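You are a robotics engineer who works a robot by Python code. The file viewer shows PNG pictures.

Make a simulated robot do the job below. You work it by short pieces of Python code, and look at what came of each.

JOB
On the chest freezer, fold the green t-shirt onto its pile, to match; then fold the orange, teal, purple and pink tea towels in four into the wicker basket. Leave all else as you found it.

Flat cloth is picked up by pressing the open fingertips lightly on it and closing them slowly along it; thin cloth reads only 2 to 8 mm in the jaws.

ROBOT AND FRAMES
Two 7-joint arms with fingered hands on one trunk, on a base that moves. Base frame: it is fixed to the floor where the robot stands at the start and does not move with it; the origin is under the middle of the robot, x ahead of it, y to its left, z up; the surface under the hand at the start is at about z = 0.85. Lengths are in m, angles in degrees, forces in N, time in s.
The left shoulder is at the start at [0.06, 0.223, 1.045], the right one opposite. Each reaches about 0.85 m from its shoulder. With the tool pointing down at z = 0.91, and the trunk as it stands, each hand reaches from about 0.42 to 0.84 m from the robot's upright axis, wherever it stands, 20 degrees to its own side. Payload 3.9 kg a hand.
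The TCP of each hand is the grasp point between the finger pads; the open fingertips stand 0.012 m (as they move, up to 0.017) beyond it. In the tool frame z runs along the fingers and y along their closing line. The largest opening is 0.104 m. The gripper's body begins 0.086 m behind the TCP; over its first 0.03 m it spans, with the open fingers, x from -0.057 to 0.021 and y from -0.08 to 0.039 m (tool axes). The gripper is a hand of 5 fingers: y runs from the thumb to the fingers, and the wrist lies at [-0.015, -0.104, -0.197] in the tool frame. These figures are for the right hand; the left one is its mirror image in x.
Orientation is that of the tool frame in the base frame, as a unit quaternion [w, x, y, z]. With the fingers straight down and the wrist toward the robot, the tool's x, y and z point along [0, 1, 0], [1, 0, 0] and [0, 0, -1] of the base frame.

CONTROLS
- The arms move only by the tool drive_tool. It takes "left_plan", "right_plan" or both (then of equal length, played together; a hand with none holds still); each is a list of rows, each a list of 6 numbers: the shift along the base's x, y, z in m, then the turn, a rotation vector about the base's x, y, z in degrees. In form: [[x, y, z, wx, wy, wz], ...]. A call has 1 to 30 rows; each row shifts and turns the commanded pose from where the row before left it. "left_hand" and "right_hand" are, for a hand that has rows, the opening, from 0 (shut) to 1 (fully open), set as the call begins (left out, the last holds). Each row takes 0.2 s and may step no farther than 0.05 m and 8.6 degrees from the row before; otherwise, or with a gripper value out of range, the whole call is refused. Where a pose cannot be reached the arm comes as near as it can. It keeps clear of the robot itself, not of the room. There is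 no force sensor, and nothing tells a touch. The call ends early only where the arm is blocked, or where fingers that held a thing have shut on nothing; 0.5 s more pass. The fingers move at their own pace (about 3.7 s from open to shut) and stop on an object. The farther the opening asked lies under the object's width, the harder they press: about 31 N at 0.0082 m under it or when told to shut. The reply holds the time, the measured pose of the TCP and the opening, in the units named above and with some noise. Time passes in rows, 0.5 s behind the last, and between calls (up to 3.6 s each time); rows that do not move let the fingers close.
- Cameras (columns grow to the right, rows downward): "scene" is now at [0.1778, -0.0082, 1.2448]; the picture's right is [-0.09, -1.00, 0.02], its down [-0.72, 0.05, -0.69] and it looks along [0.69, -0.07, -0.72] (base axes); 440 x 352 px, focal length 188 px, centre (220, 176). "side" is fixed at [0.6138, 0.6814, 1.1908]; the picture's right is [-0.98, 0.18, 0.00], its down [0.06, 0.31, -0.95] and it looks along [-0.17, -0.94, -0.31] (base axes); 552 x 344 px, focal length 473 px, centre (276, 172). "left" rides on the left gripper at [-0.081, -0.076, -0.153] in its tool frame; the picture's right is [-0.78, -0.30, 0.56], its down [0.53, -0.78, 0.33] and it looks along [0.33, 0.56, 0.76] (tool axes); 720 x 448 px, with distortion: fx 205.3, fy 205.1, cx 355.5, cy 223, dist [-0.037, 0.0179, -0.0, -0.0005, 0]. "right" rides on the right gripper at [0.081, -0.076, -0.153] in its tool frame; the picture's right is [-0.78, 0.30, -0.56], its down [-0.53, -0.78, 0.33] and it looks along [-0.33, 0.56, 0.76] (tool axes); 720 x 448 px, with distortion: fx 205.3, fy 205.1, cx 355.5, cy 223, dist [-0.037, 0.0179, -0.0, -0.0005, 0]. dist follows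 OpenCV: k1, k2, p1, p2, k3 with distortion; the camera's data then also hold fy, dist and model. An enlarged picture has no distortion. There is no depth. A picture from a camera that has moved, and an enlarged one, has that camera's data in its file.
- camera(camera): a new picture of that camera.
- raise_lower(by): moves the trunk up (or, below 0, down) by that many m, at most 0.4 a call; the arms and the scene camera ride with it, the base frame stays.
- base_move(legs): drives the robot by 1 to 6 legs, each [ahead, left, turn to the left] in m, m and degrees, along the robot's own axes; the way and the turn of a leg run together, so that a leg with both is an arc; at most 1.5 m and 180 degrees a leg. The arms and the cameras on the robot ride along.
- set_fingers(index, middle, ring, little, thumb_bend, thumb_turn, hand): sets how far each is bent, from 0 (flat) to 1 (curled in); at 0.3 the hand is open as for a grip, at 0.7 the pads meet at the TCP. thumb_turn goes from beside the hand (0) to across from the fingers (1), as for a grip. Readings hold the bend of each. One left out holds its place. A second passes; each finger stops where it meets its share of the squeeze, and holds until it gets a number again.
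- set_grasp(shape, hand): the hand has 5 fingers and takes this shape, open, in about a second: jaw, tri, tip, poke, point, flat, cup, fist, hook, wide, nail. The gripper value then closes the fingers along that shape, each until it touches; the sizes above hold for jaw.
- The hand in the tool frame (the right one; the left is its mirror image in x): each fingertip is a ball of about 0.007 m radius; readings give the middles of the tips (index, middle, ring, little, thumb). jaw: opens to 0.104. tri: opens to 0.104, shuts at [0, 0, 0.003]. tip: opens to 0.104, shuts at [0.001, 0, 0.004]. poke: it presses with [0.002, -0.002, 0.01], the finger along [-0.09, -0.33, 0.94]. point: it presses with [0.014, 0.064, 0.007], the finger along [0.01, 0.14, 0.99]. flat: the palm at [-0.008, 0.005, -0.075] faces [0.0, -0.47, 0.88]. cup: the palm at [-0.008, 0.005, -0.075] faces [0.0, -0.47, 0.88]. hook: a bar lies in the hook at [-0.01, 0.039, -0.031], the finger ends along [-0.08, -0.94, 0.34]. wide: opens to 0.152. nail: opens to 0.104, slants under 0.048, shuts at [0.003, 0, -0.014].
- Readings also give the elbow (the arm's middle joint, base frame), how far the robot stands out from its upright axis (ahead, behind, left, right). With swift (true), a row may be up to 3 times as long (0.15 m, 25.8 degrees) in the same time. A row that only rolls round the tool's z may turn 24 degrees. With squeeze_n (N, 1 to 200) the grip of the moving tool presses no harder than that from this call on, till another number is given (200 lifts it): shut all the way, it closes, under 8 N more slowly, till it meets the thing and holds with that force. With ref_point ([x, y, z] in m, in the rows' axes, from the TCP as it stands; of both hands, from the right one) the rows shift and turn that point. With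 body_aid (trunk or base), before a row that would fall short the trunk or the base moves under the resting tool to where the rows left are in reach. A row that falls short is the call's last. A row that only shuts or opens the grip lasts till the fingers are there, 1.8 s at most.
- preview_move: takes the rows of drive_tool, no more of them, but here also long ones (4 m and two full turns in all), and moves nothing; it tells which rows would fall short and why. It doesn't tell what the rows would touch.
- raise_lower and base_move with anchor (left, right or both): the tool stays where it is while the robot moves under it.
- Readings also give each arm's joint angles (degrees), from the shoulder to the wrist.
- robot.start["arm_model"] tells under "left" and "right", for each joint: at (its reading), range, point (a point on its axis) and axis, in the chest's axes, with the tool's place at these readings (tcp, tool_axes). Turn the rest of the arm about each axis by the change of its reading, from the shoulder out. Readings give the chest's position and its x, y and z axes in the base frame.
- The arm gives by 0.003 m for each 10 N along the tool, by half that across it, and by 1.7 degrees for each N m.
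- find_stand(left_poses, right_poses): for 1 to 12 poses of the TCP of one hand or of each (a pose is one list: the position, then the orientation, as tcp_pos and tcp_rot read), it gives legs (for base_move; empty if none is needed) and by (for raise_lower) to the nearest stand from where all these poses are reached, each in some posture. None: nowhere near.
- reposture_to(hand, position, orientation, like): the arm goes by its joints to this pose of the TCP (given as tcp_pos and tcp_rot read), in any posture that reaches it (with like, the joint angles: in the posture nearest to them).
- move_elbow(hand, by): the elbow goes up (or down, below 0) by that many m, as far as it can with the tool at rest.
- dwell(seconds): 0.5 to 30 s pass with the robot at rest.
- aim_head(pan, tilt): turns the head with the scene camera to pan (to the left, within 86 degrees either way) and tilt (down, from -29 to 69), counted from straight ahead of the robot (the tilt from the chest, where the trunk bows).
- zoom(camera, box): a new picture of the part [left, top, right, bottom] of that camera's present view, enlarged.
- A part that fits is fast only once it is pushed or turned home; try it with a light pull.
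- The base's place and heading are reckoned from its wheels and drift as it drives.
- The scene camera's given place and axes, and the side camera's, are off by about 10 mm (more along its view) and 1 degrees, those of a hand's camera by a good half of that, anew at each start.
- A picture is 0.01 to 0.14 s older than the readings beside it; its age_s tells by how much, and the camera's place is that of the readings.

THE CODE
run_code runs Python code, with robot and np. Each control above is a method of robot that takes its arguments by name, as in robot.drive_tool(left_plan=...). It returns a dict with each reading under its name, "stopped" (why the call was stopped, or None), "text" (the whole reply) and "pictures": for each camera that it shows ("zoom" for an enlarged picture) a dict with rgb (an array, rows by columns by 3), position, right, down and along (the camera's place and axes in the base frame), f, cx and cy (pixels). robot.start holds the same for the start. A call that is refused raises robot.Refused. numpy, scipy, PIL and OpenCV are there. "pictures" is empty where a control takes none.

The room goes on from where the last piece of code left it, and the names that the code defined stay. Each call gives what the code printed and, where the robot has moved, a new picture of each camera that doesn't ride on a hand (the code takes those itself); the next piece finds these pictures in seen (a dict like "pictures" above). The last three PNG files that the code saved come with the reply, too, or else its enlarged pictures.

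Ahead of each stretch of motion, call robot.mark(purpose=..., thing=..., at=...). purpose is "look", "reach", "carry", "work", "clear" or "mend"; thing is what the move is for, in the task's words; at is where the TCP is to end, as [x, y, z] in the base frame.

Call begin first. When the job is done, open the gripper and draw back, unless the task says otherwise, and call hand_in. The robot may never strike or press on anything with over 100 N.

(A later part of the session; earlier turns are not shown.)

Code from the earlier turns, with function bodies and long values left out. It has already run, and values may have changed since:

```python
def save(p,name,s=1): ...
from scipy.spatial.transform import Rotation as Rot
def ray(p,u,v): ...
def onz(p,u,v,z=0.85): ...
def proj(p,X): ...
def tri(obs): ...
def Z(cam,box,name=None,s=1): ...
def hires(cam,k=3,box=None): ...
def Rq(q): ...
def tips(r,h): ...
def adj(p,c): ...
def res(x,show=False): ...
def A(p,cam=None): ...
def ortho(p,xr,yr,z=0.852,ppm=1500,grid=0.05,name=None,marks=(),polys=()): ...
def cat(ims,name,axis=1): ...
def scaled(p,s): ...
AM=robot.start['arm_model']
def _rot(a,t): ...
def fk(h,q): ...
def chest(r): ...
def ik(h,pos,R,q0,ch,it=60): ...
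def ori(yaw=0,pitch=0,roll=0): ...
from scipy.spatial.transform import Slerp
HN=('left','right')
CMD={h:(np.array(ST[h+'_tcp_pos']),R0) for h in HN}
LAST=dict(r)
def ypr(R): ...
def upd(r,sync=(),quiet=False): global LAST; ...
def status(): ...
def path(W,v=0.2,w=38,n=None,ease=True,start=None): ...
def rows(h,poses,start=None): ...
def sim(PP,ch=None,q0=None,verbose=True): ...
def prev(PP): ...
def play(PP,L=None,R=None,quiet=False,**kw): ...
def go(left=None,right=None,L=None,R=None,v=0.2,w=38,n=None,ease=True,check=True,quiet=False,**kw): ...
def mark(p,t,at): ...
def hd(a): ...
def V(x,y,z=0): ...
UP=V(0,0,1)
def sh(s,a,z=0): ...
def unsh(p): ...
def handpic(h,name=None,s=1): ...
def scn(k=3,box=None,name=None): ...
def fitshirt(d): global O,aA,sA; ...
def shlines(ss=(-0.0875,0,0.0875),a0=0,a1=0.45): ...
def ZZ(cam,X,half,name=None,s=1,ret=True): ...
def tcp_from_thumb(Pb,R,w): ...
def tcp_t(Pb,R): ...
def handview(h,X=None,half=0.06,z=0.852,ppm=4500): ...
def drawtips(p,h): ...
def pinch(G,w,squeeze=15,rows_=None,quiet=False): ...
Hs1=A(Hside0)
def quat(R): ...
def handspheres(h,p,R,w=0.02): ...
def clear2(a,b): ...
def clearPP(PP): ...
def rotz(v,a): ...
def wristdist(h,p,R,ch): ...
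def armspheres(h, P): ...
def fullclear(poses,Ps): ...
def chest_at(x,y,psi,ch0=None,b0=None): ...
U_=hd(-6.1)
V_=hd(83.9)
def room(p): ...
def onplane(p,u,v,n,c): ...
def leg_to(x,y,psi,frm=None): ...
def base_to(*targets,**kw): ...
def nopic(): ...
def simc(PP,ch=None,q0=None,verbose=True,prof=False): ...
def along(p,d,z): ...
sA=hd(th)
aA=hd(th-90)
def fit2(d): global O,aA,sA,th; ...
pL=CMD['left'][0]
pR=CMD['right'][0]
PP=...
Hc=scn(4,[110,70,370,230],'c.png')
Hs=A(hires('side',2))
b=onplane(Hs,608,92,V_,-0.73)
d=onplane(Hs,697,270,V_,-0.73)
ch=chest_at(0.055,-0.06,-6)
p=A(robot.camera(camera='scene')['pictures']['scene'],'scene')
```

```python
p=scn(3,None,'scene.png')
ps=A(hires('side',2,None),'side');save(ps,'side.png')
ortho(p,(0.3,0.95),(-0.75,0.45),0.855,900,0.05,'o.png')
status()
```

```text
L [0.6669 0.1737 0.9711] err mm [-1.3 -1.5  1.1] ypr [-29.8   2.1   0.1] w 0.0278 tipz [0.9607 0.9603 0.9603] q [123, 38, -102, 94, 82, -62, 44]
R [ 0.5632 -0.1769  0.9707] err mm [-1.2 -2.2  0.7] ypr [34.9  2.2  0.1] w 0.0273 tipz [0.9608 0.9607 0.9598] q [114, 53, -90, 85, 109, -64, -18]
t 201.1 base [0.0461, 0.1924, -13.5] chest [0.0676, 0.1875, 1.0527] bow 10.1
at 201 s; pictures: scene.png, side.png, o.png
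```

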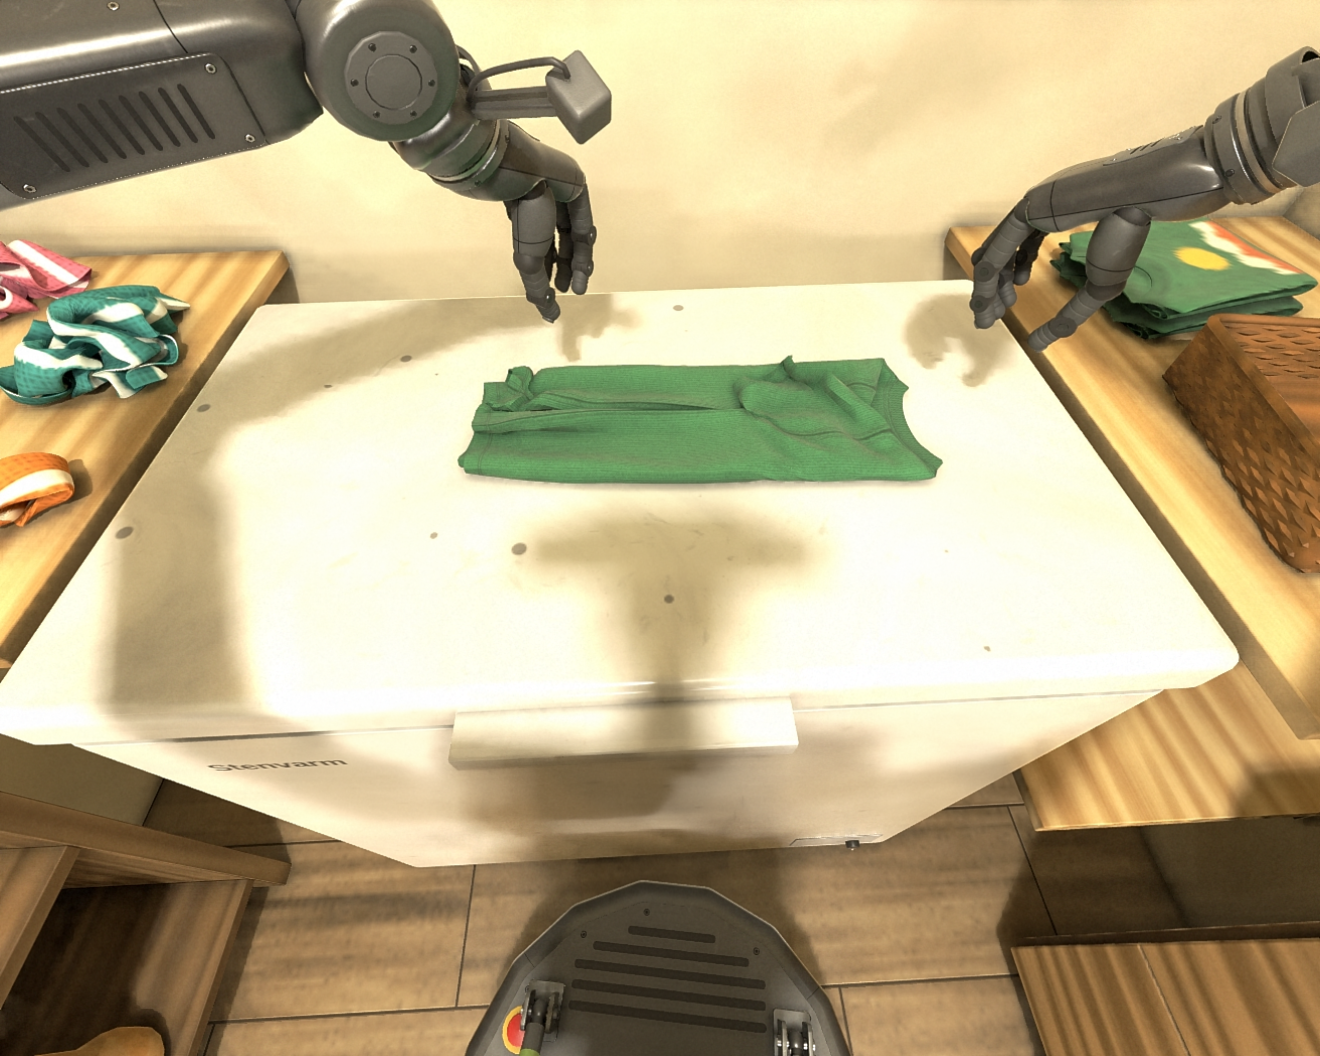

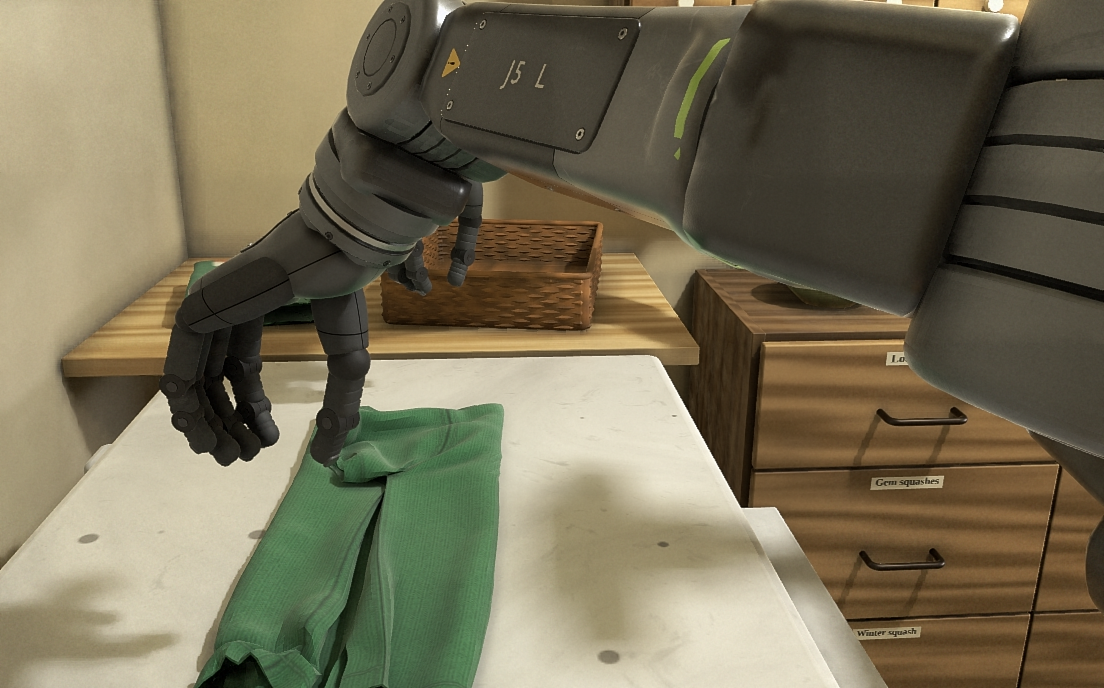

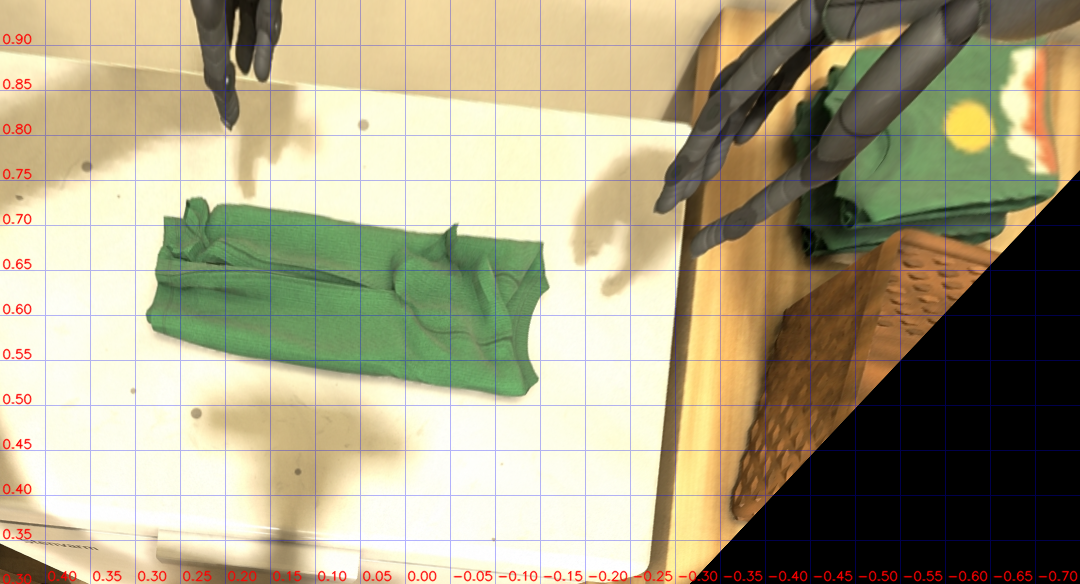

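```python
print(LAST['text'][:2500])
ch=chest(LAST);psi=LAST['robot x, y, heading'][2]
shR=ch[0]+ch[1]@np.array(AM['right']['point'][1]) if False else None
print({k:(np.round(v,3).tolist() if not isinstance(v,str) else v) for k,v in AM['right'].items()})
for d in [0.80,0.86,0.90,0.94,0.98,1.02]:
    P=V(0.0461,0.1924,0)+hd(psi)*d+hd(psi-90)*0.2+UP*0.91
    Rr=ori(psi+10,30)
    PP=path({'right':[(P,Rr)]},v=0.2)
    t=robot.preview_move(right_plan=rows('right',PP['right'][:30]))['text']
    print(d,round(wristdist('right',P,Rr,ch),3),t[:600].replace('\n',' | '))
nopic()
```

```text
t: 201.1
left_tcp_pos: [0.6669, 0.1737, 0.9711]
left_tcp_rot: [0.015, 0.865, 0.501, 0.01]
left_gripper_width: 0.0278
left_shape: jaw
left_bend: [0.6, 0.6, 0.6, 0.6, 0.59, 1.0]
left_fingertips: [[-0.0063, 0.0192, 0.0041], [0.0111, 0.0209, 0.0046], [0.0281, 0.0214, 0.0], [0.0431, 0.0231, -0.0122], [-0.0003, -0.0207, 0.0031]]
left_joint angles: [123.2, 37.8, -101.6, 93.5, 82.1, -62.0, 44.3]
left_elbow: [0.444, 0.516, 1.15]
right_tcp_pos: [0.5632, -0.1769, 0.9707]
right_tcp_rot: [0.008, 0.462, 0.886, 0.017]
right_gripper_width: 0.0273
right_shape: jaw
right_bend: [0.6, 0.6, 0.6, 0.6, 0.59, 1.0]
right_fingertips: [[0.0056, 0.0202, 0.0037], [-0.0113, 0.0201, 0.0037], [-0.0286, 0.0203, 0.0002], [-0.0434, 0.022, -0.0122], [0.0001, -0.0214, 0.0031]]
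right_joint angles: [114.5, 52.8, -90.3, 84.6, 109.0, -64.4, -17.5]
right_elbow: [0.192, -0.328, 1.1]
left joints allow a turn about the tool's z of: [110.0, -130.0]
right joints allow a turn about the tool's z of: [180.0, -80.0]
trunk travel left (down, up): [-0.17, 0.221]
robot x, y, heading: [0.0461, 0.1924, -13.5]
stands out: [0.67, 0.42, 0.48, 0.54]
chest position: [0.0676, 0.1875, 1.0527]
chest axes: [[0.9562, -0.235, -0.1746], [0.2388, 0.9711, 0.0005], [0.1695, -0.0422, 0.9846]]
head pan, tilt: [5.0, 42.0]
Traceback (most recent call last):
  File "code82", line 4, in <module>
    print({k:(np.round(v,3).tolist() if not isinstance(v,str) else v) for k,v in AM['right'].items()})
              ~~~~~~~~^^^^^
numpy._core._exceptions._UFuncOutputCastingError: Cannot cast ufunc 'multiply' output from dtype('float64') to dtype('bool') with casting rule 'same_kind'
at 201 s; pictures: none, as the robot has not moved
```

```python
print(AM['right'])
for d in [0.80,0.86,0.90,0.94,0.98,1.02]:
    P=V(0.0461,0.1924,0)+hd(psi)*d+hd(psi-90)*0.2+UP*0.91
    Rr=ori(psi+10,30)
    PP=path({'right':[(P,Rr)]},v=0.2)
    t=robot.preview_move(right_plan=rows('right',PP['right'][:30]))['text']
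    print(d,round(wristdist('right',P,Rr,ch),3),t[:700].replace('\n',' | '))
nopic()
```

```text
{'at': [110.69, 43.89, -72.73, 119.58, -107.1, 97.7, -108.3], 'range': [[-66.0, 170.0], [-23.0, 147.0], [-147.0, 147.0], [2.0, 144.0], [-164.0, 164.0], [-115.0, 115.0], [-172.0, 172.0]], 'point': [[0.0381, -0.154, 0.0003], [0.0381, -0.2236, 0.0003], [0.1043, -0.2917, 0.0254], [0.2691, -0.4369, 0.0942], [0.2969, -0.3512, 0.1347], [0.3204, -0.1578, 0.2005], [0.3607, -0.1578, 0.1631]], 'axis': [[0.0001, -1.0, -0.0005], [0.355, 0.0005, -0.9349], [0.6738, -0.6934, 0.2555], [-0.5314, -0.2144, 0.8196], [0.114, 0.9405, 0.32], [-0.6461, 0.3148, -0.6953], [0.7326, 0.0003, -0.6807]], 'slides': [False, False, False, False, False, False, False], 'tcp': [0.4578, -0.1427, 0.0246], 'tool_axes': [[0.0003, 1.0, 0.0008], [0.9845, -0.0005, 0.1754], [0.1754, 0.0008, -0.9845]], 'ax': array([[ 0.0001, -1.    , -0.0005],
       [ 0.355 ,  0.0005, -0.9349],
       [ 0.6738, -0.6934,  0.2555],
       [-0.5314, -0.2144,  0.8196],
       [ 0.114 ,  0.9405,  0.32  ],
       [-0.6461,  0.3148, -0.6953],
       [ 0.7326,  0.0003, -0.6807]]), 'pt': array([[ 0.0381, -0.154 ,  0.0003],
       [ 0.0381, -0.2236,  0.0003],
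       [ 0.1043, -0.2917,  0.0254],
       [ 0.2691, -0.4369,  0.0942],
       [ 0.2969, -0.3512,  0.1347],
       [ 0.3204, -0.1578,  0.2005],
       [ 0.3607, -0.1578,  0.1631]]), 'lim': array([[ -66.,  170.],
       [ -23.,  147.],
       [-147.,  147.],
       [  14.,  144.],
       [-164.,  164.],
       [-115.,  115.],
       [-172.,  172.]]), 'R0': array([[ 0.0003,  0.9845,  0.1754],
       [ 1.    , -0.0005,  0.0008],
       [ 0.0008,  0.1754, -0.9845]])}
0.8 0.559 every row is in reach | right fingertips at the last pose, as now bent (base frame): [[0.796, -0.185, 0.917], [0.795, -0.202, 0.917], [0.792, -0.219, 0.92], [0.786, -0.234, 0.932], [0.759, -0.189, 0.897]]
0.86 0.619 every row is in reach | right fingertips at the last pose, as now bent (base frame): [[0.854, -0.199, 0.917], [0.853, -0.216, 0.917], [0.85, -0.233, 0.92], [0.845, -0.248, 0.932], [0.818, -0.203, 0.897]]
0.9 0.659 right hand would fall short: row 8, 9 (row 8: the arm is stretched; short by 0.018 m and 3.0 degrees; the last pose is in reach with the trunk moved by -0.1 m; with body_aid the robot looks for a place from which the rows are in reach) | right fingertips at the last pose, as now bent (base frame): [[0.893, -0.209, 0.917], [0.892, -0.226, 0.917], [0.889, -0.242, 0.92], [0.884, -0.257, 0.932], [0.857, -0.212, 0.897]]
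0.94 0.699 right hand would fall short: row 8, 9, 10 (row 8: the arm is stretched; short by 0.036 m and 5.0 degrees; no clear posture reaches the last pose from here; it does with the base 0.1 m ahead and 0.0 to the left and the trunk moved by -0.15; with body_aid the robot looks for a place from which the rows are in reach) | right fingertips at the last pose, as now bent (base frame): [[0.932, -0.218, 0.917], [0.931, -0.235, 0.917], [0.928, -0.252, 0.92], [0.923, -0.266, 0.932], [0.896, -0.222, 0.897]]
0.98 0.739 right hand would fall short: row 7, 8, 9, 10, 11 (row 7: the arm is stretched; short by 0.011 m and 1.0 degrees; no clear posture reaches the last pose from here; it does with the base 0.1 m ahead and 0.0 to the left and the trunk moved by -0.15; with body_aid the robot looks for a place from which the rows are in reach) | right fingertips at the last pose, as now bent (base frame): [[0.971, -0.227, 0.917], [0.97, -0.244, 0.917], [0.967, -0.261, 0.921], [0.962, -0.276, 0.932], [0.935, -0.231, 0.898]]
1.02 0.779 right hand would fall short: row 7, 8, 9, 10, 11, 12 (row 7: joint 4 at its end (1 is at the shoulder); short by 0.024 m and 3.0 degrees; no clear posture reaches the last pose from here; it does with the base 0.2 m ahead and 0.0 to the left; with body_aid the robot looks for a place from which the rows are in reach) | right fingertips at the last pose, as now bent (base frame): [[1.01, -0.237, 0.917], [1.009, -0.254, 0.917], [1.006, -0.271, 0.92], [1.0, -0.286, 0.932], [0.973, -0.241, 0.897]]
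at 201 s; pictures: scene, side, z.png
```

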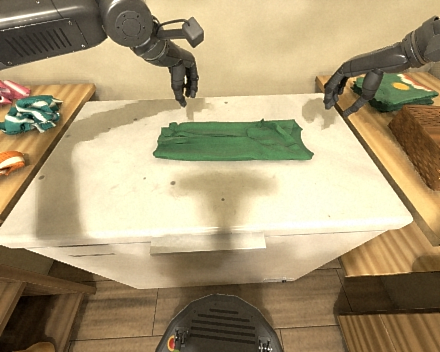

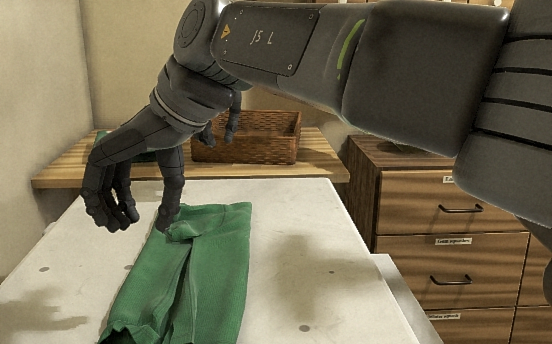

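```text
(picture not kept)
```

```python
import re
for z,pit in [(0.91,30),(0.91,42),(1.10,50),(1.10,62)]:
  for d in [0.87,0.88,0.89,0.90,0.91,0.92,0.93,0.94,0.95,0.96]:
    P=V(0.0461,0.1924,0)+hd(psi)*d+hd(psi-90)*0.2236+UP*z
    Rr=ori(psi,pit)
    PP=path({'right':[(P,Rr)]},v=0.2)
    t=robot.preview_move(right_plan=rows('right',PP['right'][:30]))['text'].split('\n')[0]
    m=re.search(r'degrees; (.*?)(; with body|\))',t)
    print(z,pit,d,round(wristdist('right',P,Rr,ch),3),m.group(1) if m else t[:100])
nopic()
```

```text
0.91 30 0.87 0.623 every row is in reach
0.91 30 0.88 0.633 every row is in reach
0.91 30 0.89 0.643 the last pose is in reach with the trunk moved by -0.05 m
0.91 30 0.9 0.653 the last pose is in reach with the trunk moved by -0.05 m
0.91 30 0.91 0.663 the last pose is in reach with the trunk moved by -0.1 m
0.91 30 0.92 0.673 the last pose is in reach with the trunk moved by -0.1 m
0.91 30 0.93 0.683 the last pose is in reach with the trunk moved by -0.15 m
0.91 30 0.94 0.693 no clear posture reaches the last pose from here; it does with the base 0.1 m ahead and 0.0 to the left and the trunk moved by -0.15
0.91 30 0.95 0.703 no clear posture reaches the last pose from here; it does with the base 0.1 m ahead and 0.0 to the left and the trunk moved by -0.15
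0.91 30 0.96 0.713 no clear posture reaches the last pose from here; it does with the base 0.1 m ahead and 0.0 to the left and the trunk moved by -0.15
0.91 42 0.87 0.605 every row is in reach
0.91 42 0.88 0.615 every row is in reach
0.91 42 0.89 0.625 every row is in reach
0.91 42 0.9 0.635 every row is in reach
0.91 42 0.91 0.645 the last pose is in reach with the trunk moved by -0.15 m
0.91 42 0.92 0.655 the last pose is in reach with the trunk moved by -0.15 m
0.91 42 0.93 0.665 the last pose is in reach with the trunk moved by -0.1 m
0.91 42 0.94 0.675 the last pose is in reach with the trunk moved by -0.1 m
0.91 42 0.95 0.685 the last pose is in reach with the trunk moved by -0.15 m
0.91 42 0.96 0.695 the last pose is in reach with the trunk moved by -0.15 m
1.1 50 0.87 0.602 every row is in reach
1.1 50 0.88 0.612 every row is in reach
1.1 50 0.89 0.622 every row is in reach
1.1 50 0.9 0.632 every row is in reach
1.1 50 0.91 0.641 the last pose is in reach with the trunk moved by -0.05 m
1.1 50 0.92 0.651 the last pose is in reach with the trunk moved by -0.1 m
1.1 50 0.93 0.661 no clear posture reaches the last pose from here; it does with the base 0.1 m ahead and 0.0 to the left
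1.1 50 0.94 0.671 no clear posture reaches the last pose from here; it does with the base 0.1 m ahead and 0.0 to the left
1.1 50 0.95 0.681 no clear posture reaches the last pose from here; it does with the base 0.1 m ahead and 0.0 to the left
1.1 50 0.96 0.691 no clear posture reaches the last pose from here; it does with the base 0.1 m ahead and 0.0 to the left and the trunk moved by -0.15
1.1 62 0.87 0.591 every row is in reach
1.1 62 0.88 0.601 every row is in reach
1.1 62 0.89 0.611 every row is in reach
1.1 62 0.9 0.621 every row is in reach
1.1 62 0.91 0.631 every row is in reach
1.1 62 0.92 0.641 the last pose is in reach with the trunk moved by -0.05 m
1.1 62 0.93 0.651 the last pose is in reach with the trunk moved by -0.1 m
1.1 62 0.94 0.661 the last pose is in reach with the trunk moved by -0.1 m
1.1 62 0.95 0.671 no clear posture reaches the last pose from here; it does with the base 0.1 m ahead and 0.0 to the left
1.1 62 0.96 0.681 no clear posture reaches the last pose from here; it does with the base 0.1 m ahead and 0.0 to the left
at 201 s; pictures: scene, side, z.png
```

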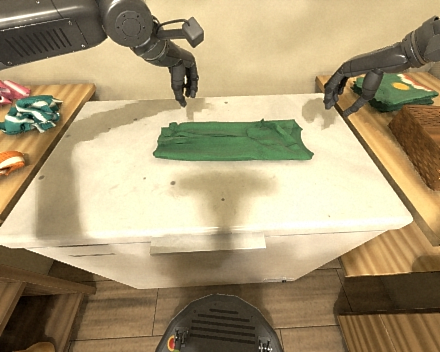

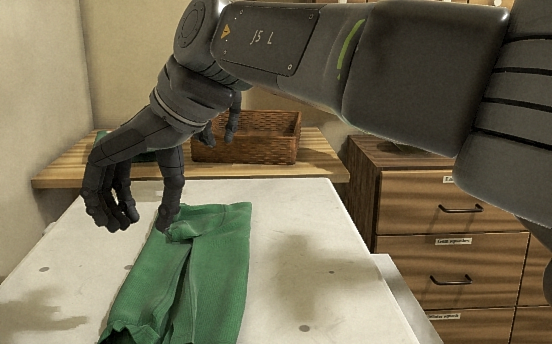

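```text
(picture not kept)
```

```python
p0=A(robot.start['pictures']['side'],'side')
p0s=scaled(p0,2.5);save(p0s,'side0.png')
pr=handpic('right');save(pr,'r.png')
pl=handpic('left');save(pl,'l.png')
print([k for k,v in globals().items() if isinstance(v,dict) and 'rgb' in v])
```

```text
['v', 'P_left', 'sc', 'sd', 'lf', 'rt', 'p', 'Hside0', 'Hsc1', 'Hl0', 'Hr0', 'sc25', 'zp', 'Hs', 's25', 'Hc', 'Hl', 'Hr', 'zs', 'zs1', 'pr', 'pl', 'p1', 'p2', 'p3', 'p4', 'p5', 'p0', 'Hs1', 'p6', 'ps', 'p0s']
at 201 s; pictures: side0.png, r.png, l.png
```

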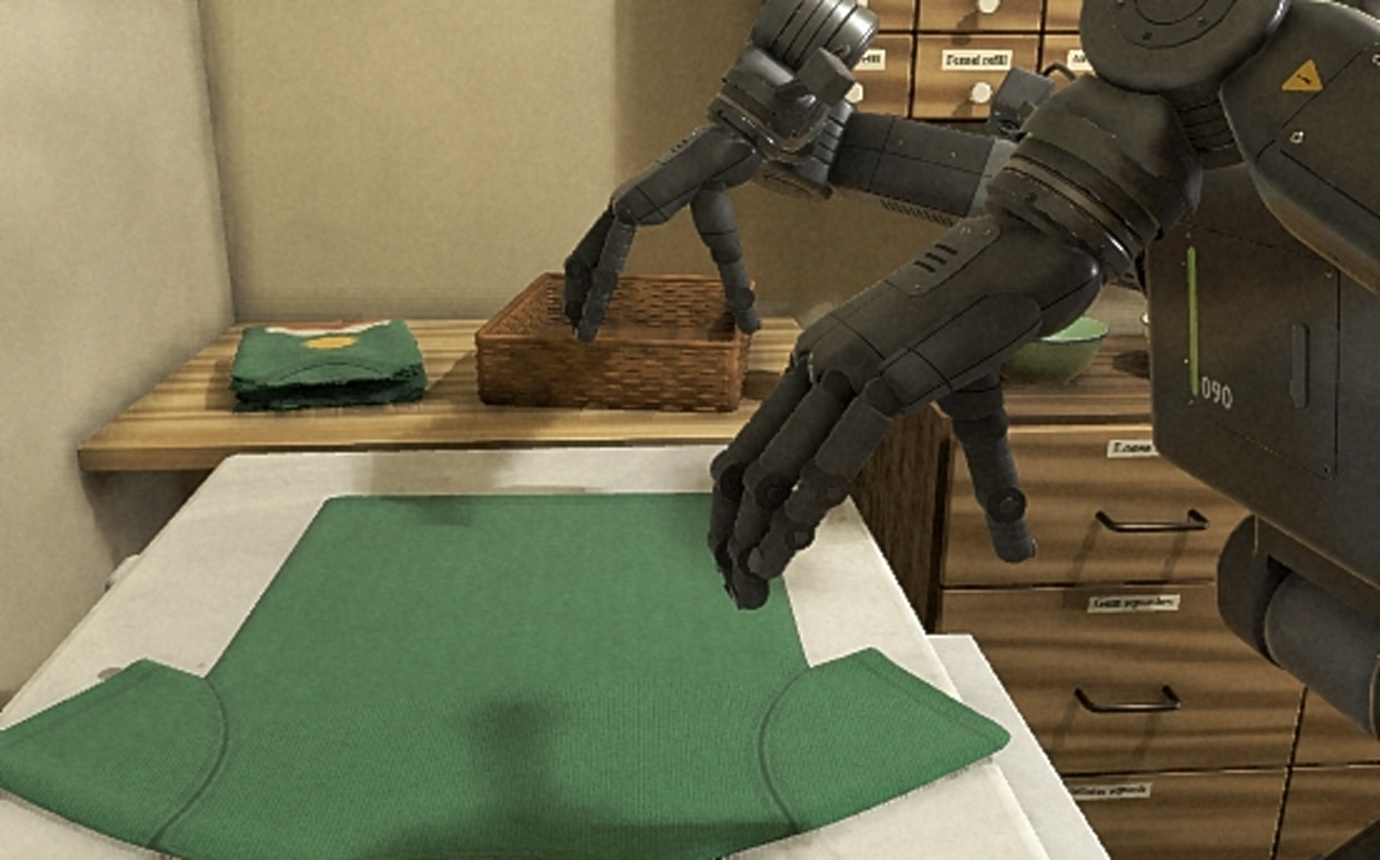

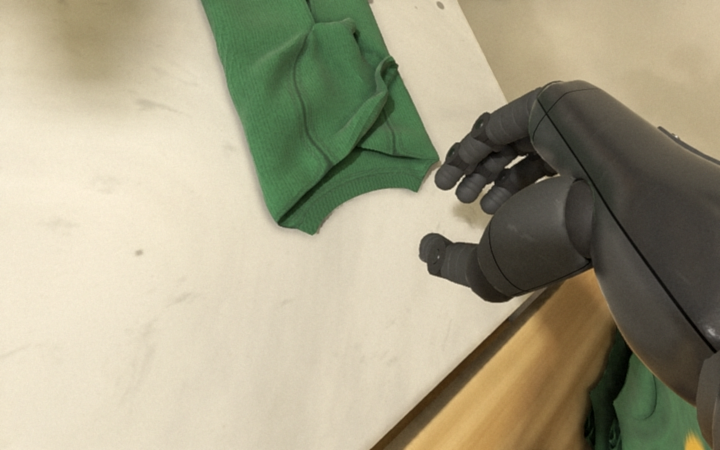

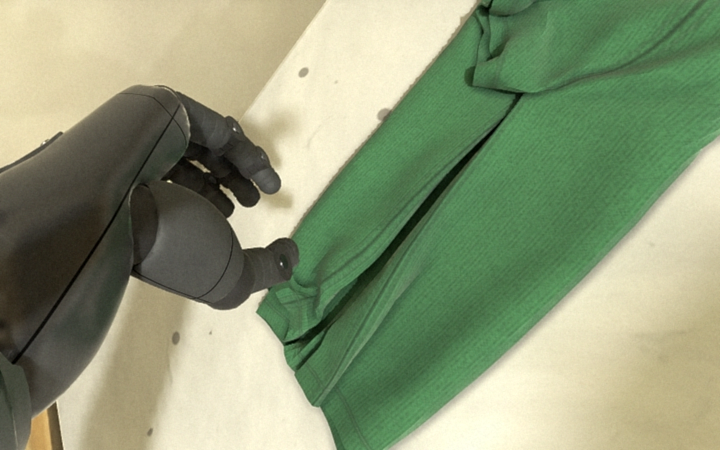

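```python
for n,(u,v,z) in dict(bowlbase=(1055,380,0.82),bowl2=(1150,365,0.82),frontedge=(1000,420,0.82)).items():
    X=onz(p0s,u,v,z);print(n,X,room(X))
X=onz(p0s,1055,378,0.82)
for u,v in [(1108,328),(1060,320),(1060,338)]:
    print(onplane(p0s,u,v,X+V(0,-0.02,0),V_) if True else '')
cat([scaled(Hs1,1)['rgb'],],'h1.png') if False else None
for k in ['Hsc1','Hs1','Hs','Hc','sc25','s25']:
    q=globals()[k];print(k,q['rgb'].shape,np.round(q['position'],2),np.round(q['along'],2))
nopic()
```

```text
bowlbase [-0.0342 -0.528   0.82  ] [ 0.0221 -0.5286  0.82  ]
bowl2 [-0.1789 -0.5717  0.82  ] [-0.1171 -0.5874  0.82  ]
frontedge [ 0.0925 -0.3979  0.82  ] [ 0.1342 -0.3858  0.82  ]
[ 1.3809 -0.4648  1.5938]
[ 1.3054 -0.4472  1.5728]
[ 1.3354 -0.4913  1.6162]
Hsc1 (1056, 1320, 3) [0.15 0.08 1.26] [ 0.46  0.66 -0.59]
Hs1 (1032, 1656, 3) [0.62 0.67 1.19] [-0.18 -0.93 -0.32]
Hs (688, 1104, 3) [0.62 0.67 1.19] [-0.18 -0.93 -0.32]
Hc (640, 1040, 3) [0.21 0.15 1.23] [ 0.6  -0.08 -0.8 ]
sc25 (352, 440, 3) [ 0.18 -0.01  1.24] [ 0.69 -0.07 -0.72]
s25 (880, 1100, 3) [ 0.18 -0.01  1.24] [ 0.67 -0.07 -0.74]
at 201 s; pictures: z.png
```

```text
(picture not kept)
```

```python
prz=ZZ('right',V(0.6,-0.11,0.855),0.16)
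psz=ZZ('scene',V(0.6,-0.11,0.855),0.13)
a=ortho(prz,(0.48,0.72),(-0.2,0.02),0.855,3000,0.02)
b=ortho(psz,(0.48,0.72),(-0.2,0.02),0.855,3000,0.02)
cat([a,b],'o.png')
```

```text
at 201 s; pictures: o.png
```

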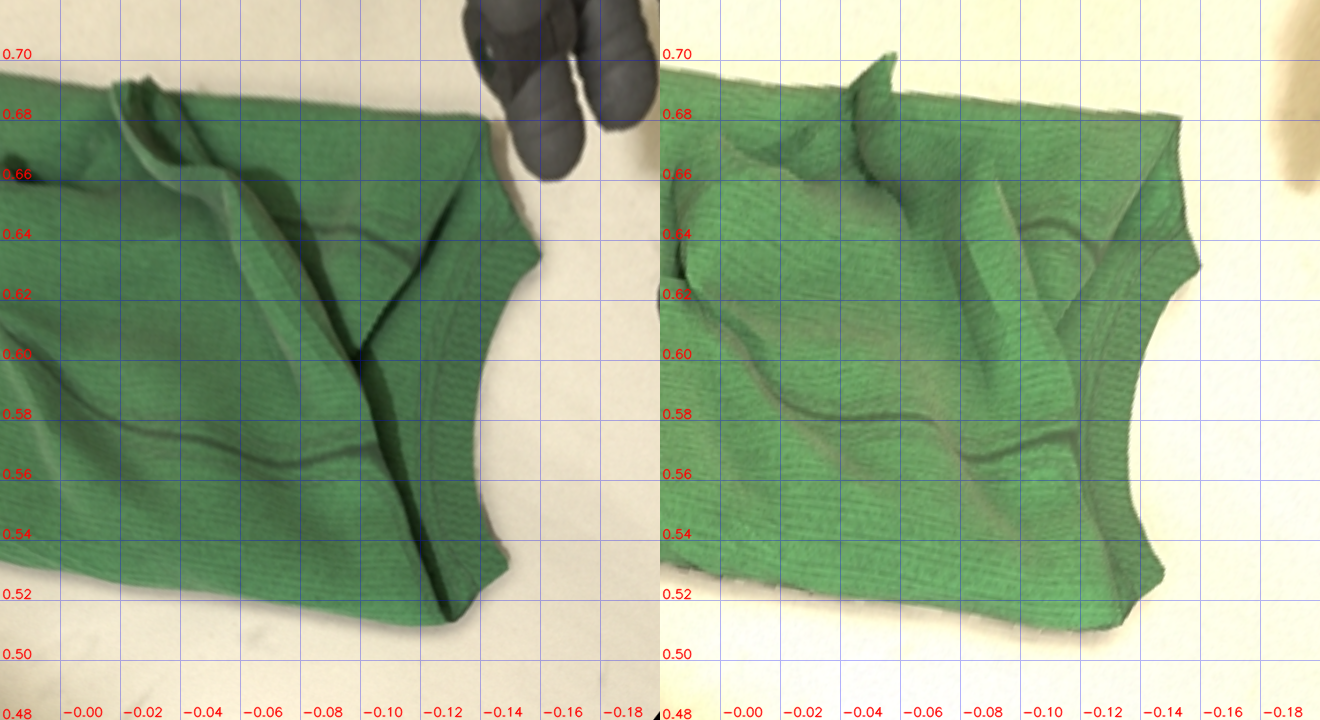

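```python
RL=ori(-70,2,9);RR=ori(68,2,0)
print('left wrist',RL.apply([0.015,-0.104,-0.197]))
gL=V(0.659,-0.132,0.8612);gR=V(0.5276,-0.124,0.8605)
def tipw(h,p,R,w):
    s=1 if h=='right' else -1
    T=np.array([[0.006*s,w/2+.007,.004],[-.011*s,w/2+.007,.004],[-.028*s,w/2+.008,0],[0,-w/2-.007,.003]])
    X=p+R.apply(T);X[:,2]-=0.007;return X
print(tipw('left',gL,RL,0.032));print(tipw('right',gR,RR,0.032))
W={'left':[(V(0.665,0.0,0.95),ori(-55,2,5)),(gL+UP*0.03,RL)],'right':[(V(0.54,-0.15,0.93),ori(55,2)),(gR+UP*0.03,RR)]}
PA=path(W);c,e,q=simc(PA,prof=True)
st={'left':(gL-hd(-70)*0.014,RL),'right':(gR+hd(68)*0.014,RR)}
print([unsh(st[h][0]) for h in HN])
def foldpath(st,D,H,zend,R1,d=None,v=0.2):
    W={}
    for h in st:
        p,R=st[h];sl=Slerp([0,1],Rot.concatenate([R,R1[h]]));dd=D[h]
        W[h]=[(p+dd*f+UP*(z*H+(zend-p[2])*f),sl(f)) for f,z in [(0.07,0.2),(0.25,0.58),(0.42,0.92),(0.5,1.0),(0.58,0.92),(0.78,0.52),(0.95,0.14),(1,0)]]
    return path(W,v=v,start=st)
PF=foldpath(st,{h:-aA*0.36 for h in HN},0.16,0.878,{'left':ori(-72,24,3),'right':ori(66,-10,0)})
simc(PF,q0=q,prof=True)
nopic()
```

```text
left wrist [-0.0529  0.0987  0.1932]
[[ 0.6619 -0.1556  0.8501]
 [ 0.6777 -0.1497  0.8528]
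 [ 0.6931 -0.1449  0.8594]
 [ 0.6516 -0.1103  0.8504]]
[[ 0.5307 -0.1003  0.8503]
 [ 0.5465 -0.1067  0.8503]
 [ 0.5625 -0.1123  0.8543]
 [ 0.519  -0.1452  0.8497]]
rows 10 clear 0.008 at 9 | l err 0.000@8 margin(7, 2, 9) wd 0.621 | r err 0.000@8 margin(37, 6, 9) wd 0.494
[0.259 0.228 0.197 0.165 0.132 0.098 0.071 0.051 0.023 0.008]
[array([0.0622, 0.3936]), array([-0.0592,  0.4007])]
rows 14 clear 0.009 at 0 | l err 0.000@8 margin(16, 2, 0) wd 0.600 | r err 0.000@9 margin(17, 2, 13) wd 0.558
[0.009 0.011 0.012 0.014 0.014 0.015 0.016 0.018 0.019 0.019 0.019 0.019 0.018 0.018]
at 201 s; pictures: z.png
```

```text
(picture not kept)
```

```python
ch=chest(LAST)
for yl in (-62,-70,-78):
  for rl in (4,9):
    for yr,rr_ in ((68,0),(80,0),(68,6),(80,6),(92,4)):
        RL=ori(yl,2,rl);RR=ori(yr,2,rr_)
        c,e,_=simc({'left':[(gL,RL)]*2,'right':[(gR,RR)]*2},q0=q,verbose=False)
        print(yl,rl,yr,rr_,round(c,3),round(e,4),round(wristdist('left',gL,RL,ch),3))
nopic()
```

```text
-62 4 68 0 0.008 0.0 0.621
-62 4 80 0 0.008 0.0 0.621
-62 4 68 6 0.01 0.0 0.621
-62 4 80 6 0.009 0.0 0.621
-62 4 92 4 0.007 0.0 0.621
-62 9 68 0 -0.004 0.0 0.616
-62 9 80 0 -0.004 0.0 0.616
-62 9 68 6 0.0 0.0 0.616
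-62 9 80 6 -0.0 0.0 0.616
-62 9 92 4 -0.002 0.0 0.616
-70 4 68 0 0.02 0.0 0.628
-70 4 80 0 0.02 0.0 0.628
-70 4 68 6 0.021 0.0 0.628
-70 4 80 6 0.02 0.0 0.628
-70 4 92 4 0.018 0.0 0.628
-70 9 68 0 0.008 0.0 0.62
-70 9 80 0 0.008 0.0 0.62
-70 9 68 6 0.012 0.0 0.62
-70 9 80 6 0.011 0.0 0.62
-70 9 92 4 0.009 0.0 0.62
-78 4 68 0 0.031 0.0384 0.636
-78 4 80 0 0.032 0.0384 0.636
-78 4 68 6 0.031 0.0384 0.636
-78 4 80 6 0.03 0.0384 0.636
-78 4 92 4 0.031 0.0384 0.636
-78 9 68 0 0.02 0.0 0.626
-78 9 80 0 0.02 0.0 0.626
-78 9 68 6 0.022 0.0 0.626
-78 9 80 6 0.021 0.0 0.626
-78 9 92 4 0.02 0.0 0.626
at 201 s; pictures: z.png
```

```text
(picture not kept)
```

```python
RL=ori(-74,2,7);RR=ori(70,2,1)
gL=V(0.659,-0.131,0.861);gR=V(0.5276,-0.124,0.8605)
mark('reach','green t-shirt shoulders',gL)
go(left=[(V(0.665,-0.02,0.945),ori(-60,2,5)),(gL+UP*0.025,RL)],right=[(V(0.535,-0.14,0.925),ori(60,2)),(gR+UP*0.025,RR)],L=0.31,R=0.31)
cat([handview('left',z=0.856),handview('right',z=0.856)],'o.png')
cat([handpic('left')['rgb'],handpic('right')['rgb']],'h.png')
```

```text
INFO: ["left joints allow a turn about the tool's z of: [0.0, -60.0]", "right joints allow a turn about the tool's z of: [160.0, -100.0]"]
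L [ 0.6582 -0.1332  0.8869] err mm [-0.8 -2.2  0.9] ypr [-73.9   2.2   6.9] w 0.0328 tipz [0.8767 0.878  0.8757] q [103, -17, -86, 25, 96, -54, -23]
R [ 0.5263 -0.1264  0.886 ] err mm [-1.3 -2.4  0.5] ypr [69.9  2.1  1.1] w 0.0325 tipz [0.8761 0.8752 0.8749] q [102, 50, -86, 84, 122, -71, -53]
t 204.2 base [0.0461, 0.1924, -13.5] chest [0.0679, 0.1858, 1.0522] bow 10.1
at 204 s; pictures: scene, side, o.png, h.png
```

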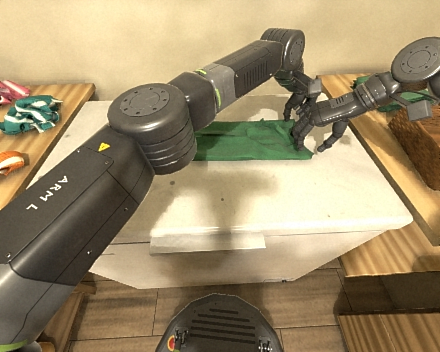

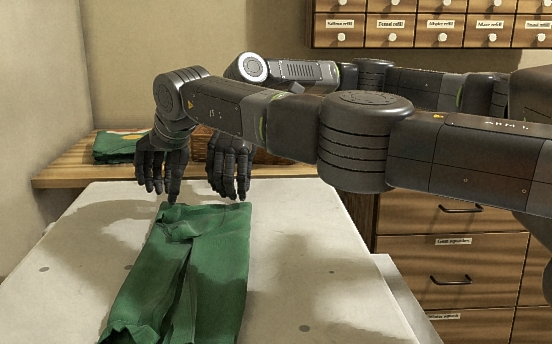

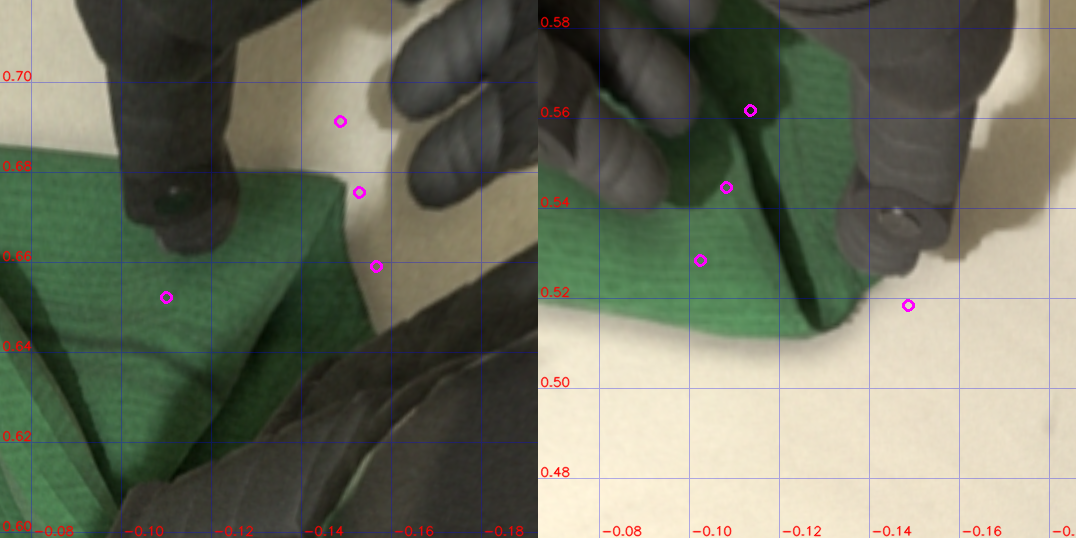

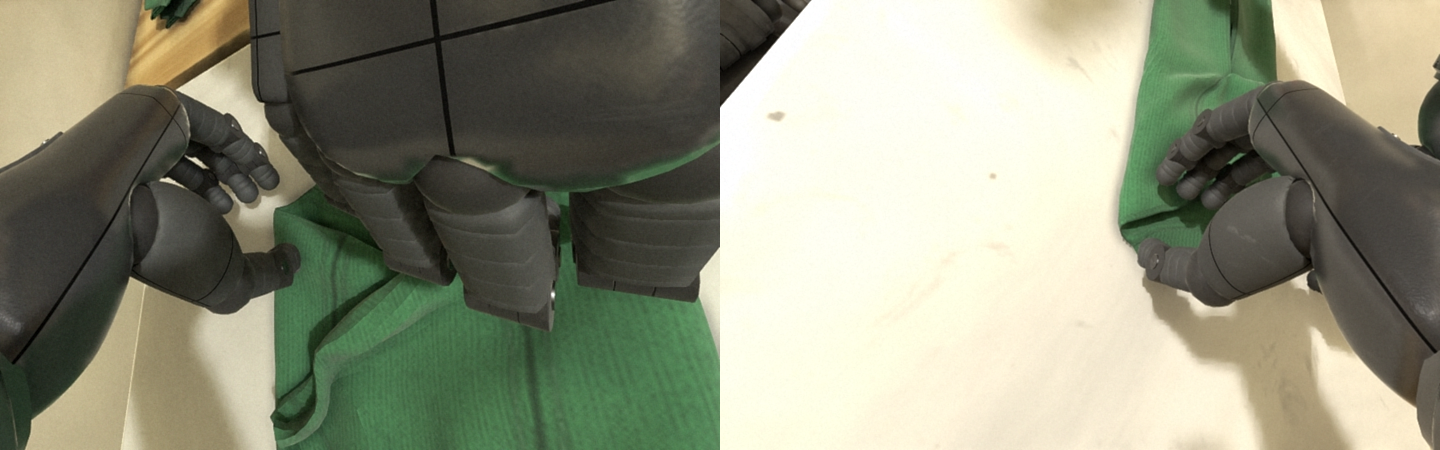

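```python
go(left=[(gL+V(0.001,0.002,0),RL)],right=[(gR+V(0.002,0.003,0),RR)],v=0.08)
pinch({'left':-hd(-74)*0.014,'right':hd(70)*0.014},0.032,squeeze=22)
a=ZZ('left',np.array(LAST['left_tcp_pos']),0.05);b=ZZ('right',np.array(LAST['right_tcp_pos']),0.05)
cat([a['rgb'],b['rgb']],'h.png')
ZZ('side',V(0.6,-0.12,0.87),0.08,'s.png',2)
```

```text
INFO: ["left joints allow a turn about the tool's z of: [0.0, -60.0]", "right joints allow a turn about the tool's z of: [160.0, -100.0]"]
L [ 0.6577 -0.1304  0.8645] err mm [-2.3 -1.4  3.5] ypr [-73.8   2.2   7. ] w 0.0331 tipz [0.8542 0.8556 0.855 ] q [101, -16, -87, 27, 95, -53, -22]
R [ 0.528  -0.1232  0.8637] err mm [-1.6 -2.2  3.2] ypr [69.8  2.3  0.9] w 0.0328 tipz [0.8538 0.855  0.8525] q [99, 49, -86, 84, 120, -69, -54]
t 205.2 base [0.0461, 0.1924, -13.5] chest [0.0665, 0.1864, 1.0525] bow 10.0
INFO: ["left joints allow a turn about the tool's z of: [10.0, -60.0]", "right joints allow a turn about the tool's z of: [160.0, -100.0]"]
L [ 0.6547 -0.1174  0.8648] err mm [-1.4 -1.9  3.8] ypr [-73.8   2.2   7.1] w 0.0 tipz [0.8518 0.854  0.855 ] q [102, -10, -91, 36, 96, -51, -17]
R [ 0.5332 -0.1097  0.8644] err mm [-1.2 -1.9  3.9] ypr [69.9  2.2  0.9] w 0.0 tipz [0.8535 0.8547 0.8543] q [100, 48, -88, 84, 121, -67, -53]
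t 207.4 base [0.0461, 0.1924, -13.5] chest [0.0669, 0.1864, 1.0515] bow 10.1
at 208 s; pictures: scene, side, h.png, s.png
```

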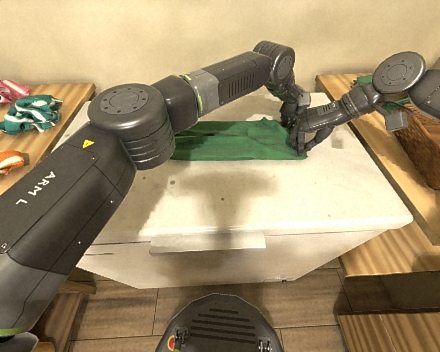

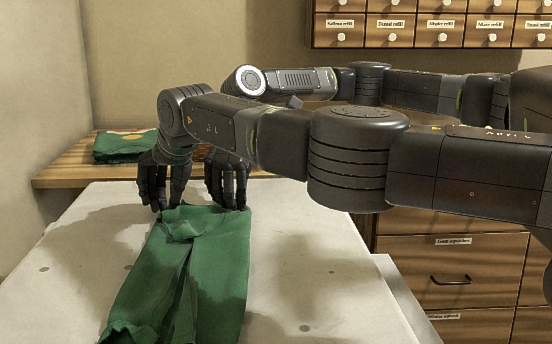

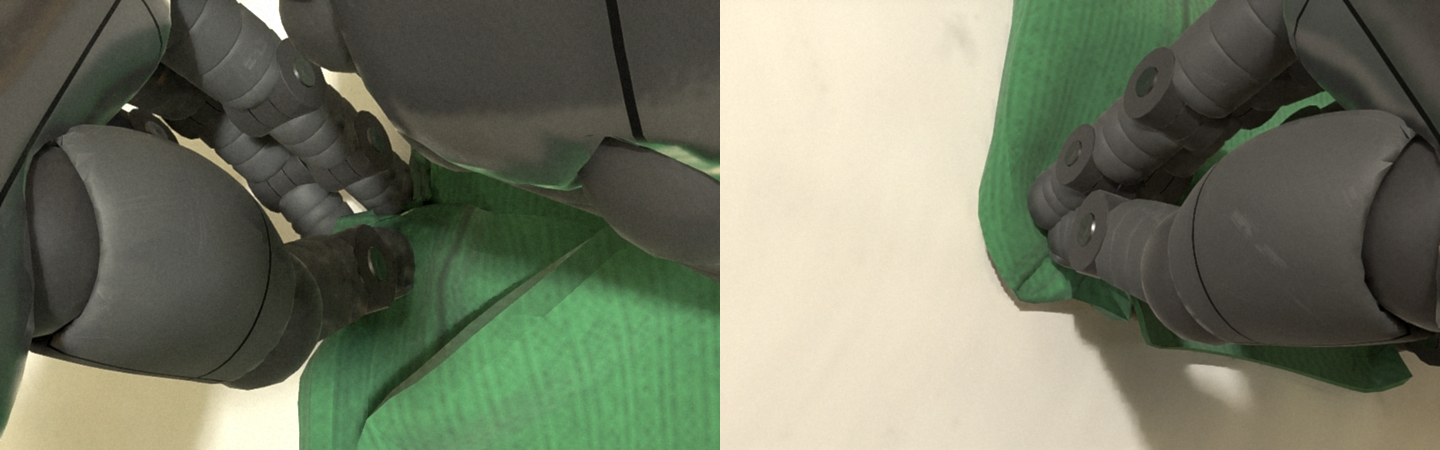

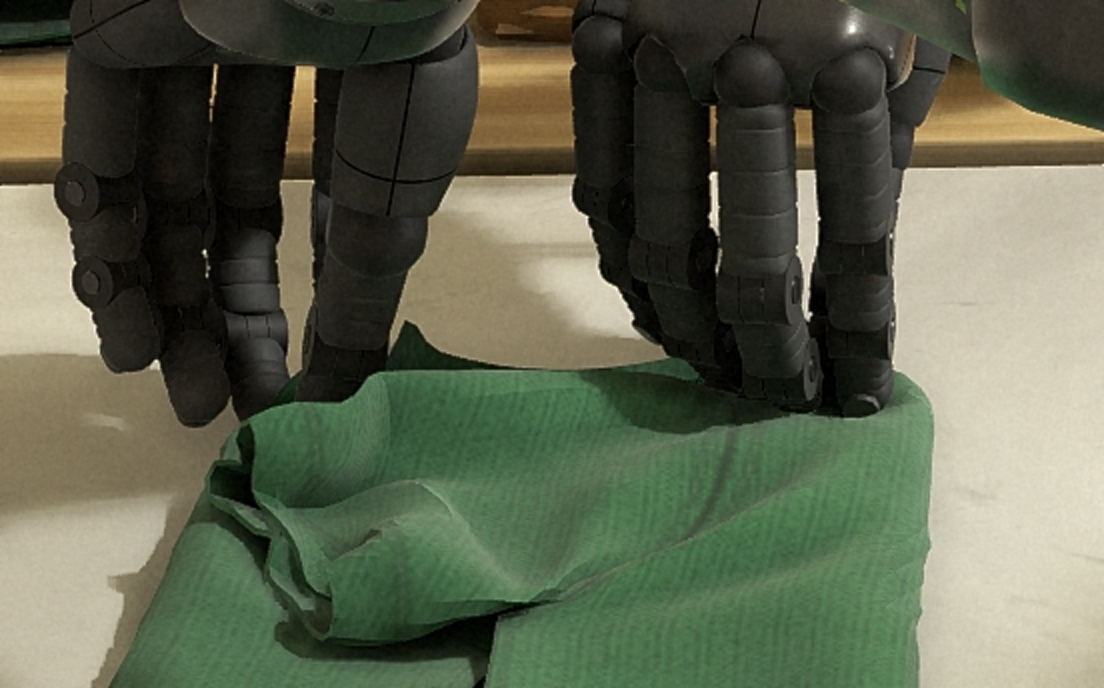

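```python
st={h:CMD[h] for h in HN};print([unsh(st[h][0]) for h in HN])
PF=foldpath(st,{'left':-aA*0.356+sA*0.003,'right':-aA*0.362-sA*0.003},0.16,0.878,{'left':ori(-74,24,3),'right':ori(68,-10,0)})
simc(PF,prof=True);print(len(PF['left']))
mark('work','green t-shirt, half fold',PF['left'][-1][0])
play({h:PF[h][:5] for h in HN})
cat([handpic('left')['rgb'],handpic('right')['rgb']],'h.png')
ZZ('side',V(0.6,-0.02,0.9),0.12,'s.png',2)
```

```text
[array([0.0637, 0.39  ]), array([-0.058 ,  0.3974])]
rows 14 clear 0.019 at 4 | l err 0.000@1 margin(16, 2, 0) wd 0.606 | r err 0.000@9 margin(15, 2, 13) wd 0.562
[0.019 0.019 0.019 0.019 0.019 0.019 0.019 0.019 0.019 0.019 0.02  0.02  0.02  0.021]
14
INFO: ["left joints allow a turn about the tool's z of: [40.0, -80.0]", "right joints allow a turn about the tool's z of: [160.0, -70.0]"]
L [ 0.6698 -0.0044  0.9852] err mm [-1.3 -1.7  1.3] ypr [-73.9   9.    5.6] w 0.0 tipz [0.9733 0.9747 0.9739] q [110, 15, -85, 65, 99, -55, -12]
R [0.547  0.0064 0.9845] err mm [-0.7 -0.7  1. ] ypr [69.4 -1.6  0.6] w 0.0 tipz [0.975  0.9734 0.9745] q [114, 32, -87, 83, 120, -72, -32]
t 210.7 base [0.0461, 0.1924, -13.5] chest [0.0689, 0.1871, 1.0512] bow 10.2
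at 212 s; pictures: scene, side, h.png, s.png
```

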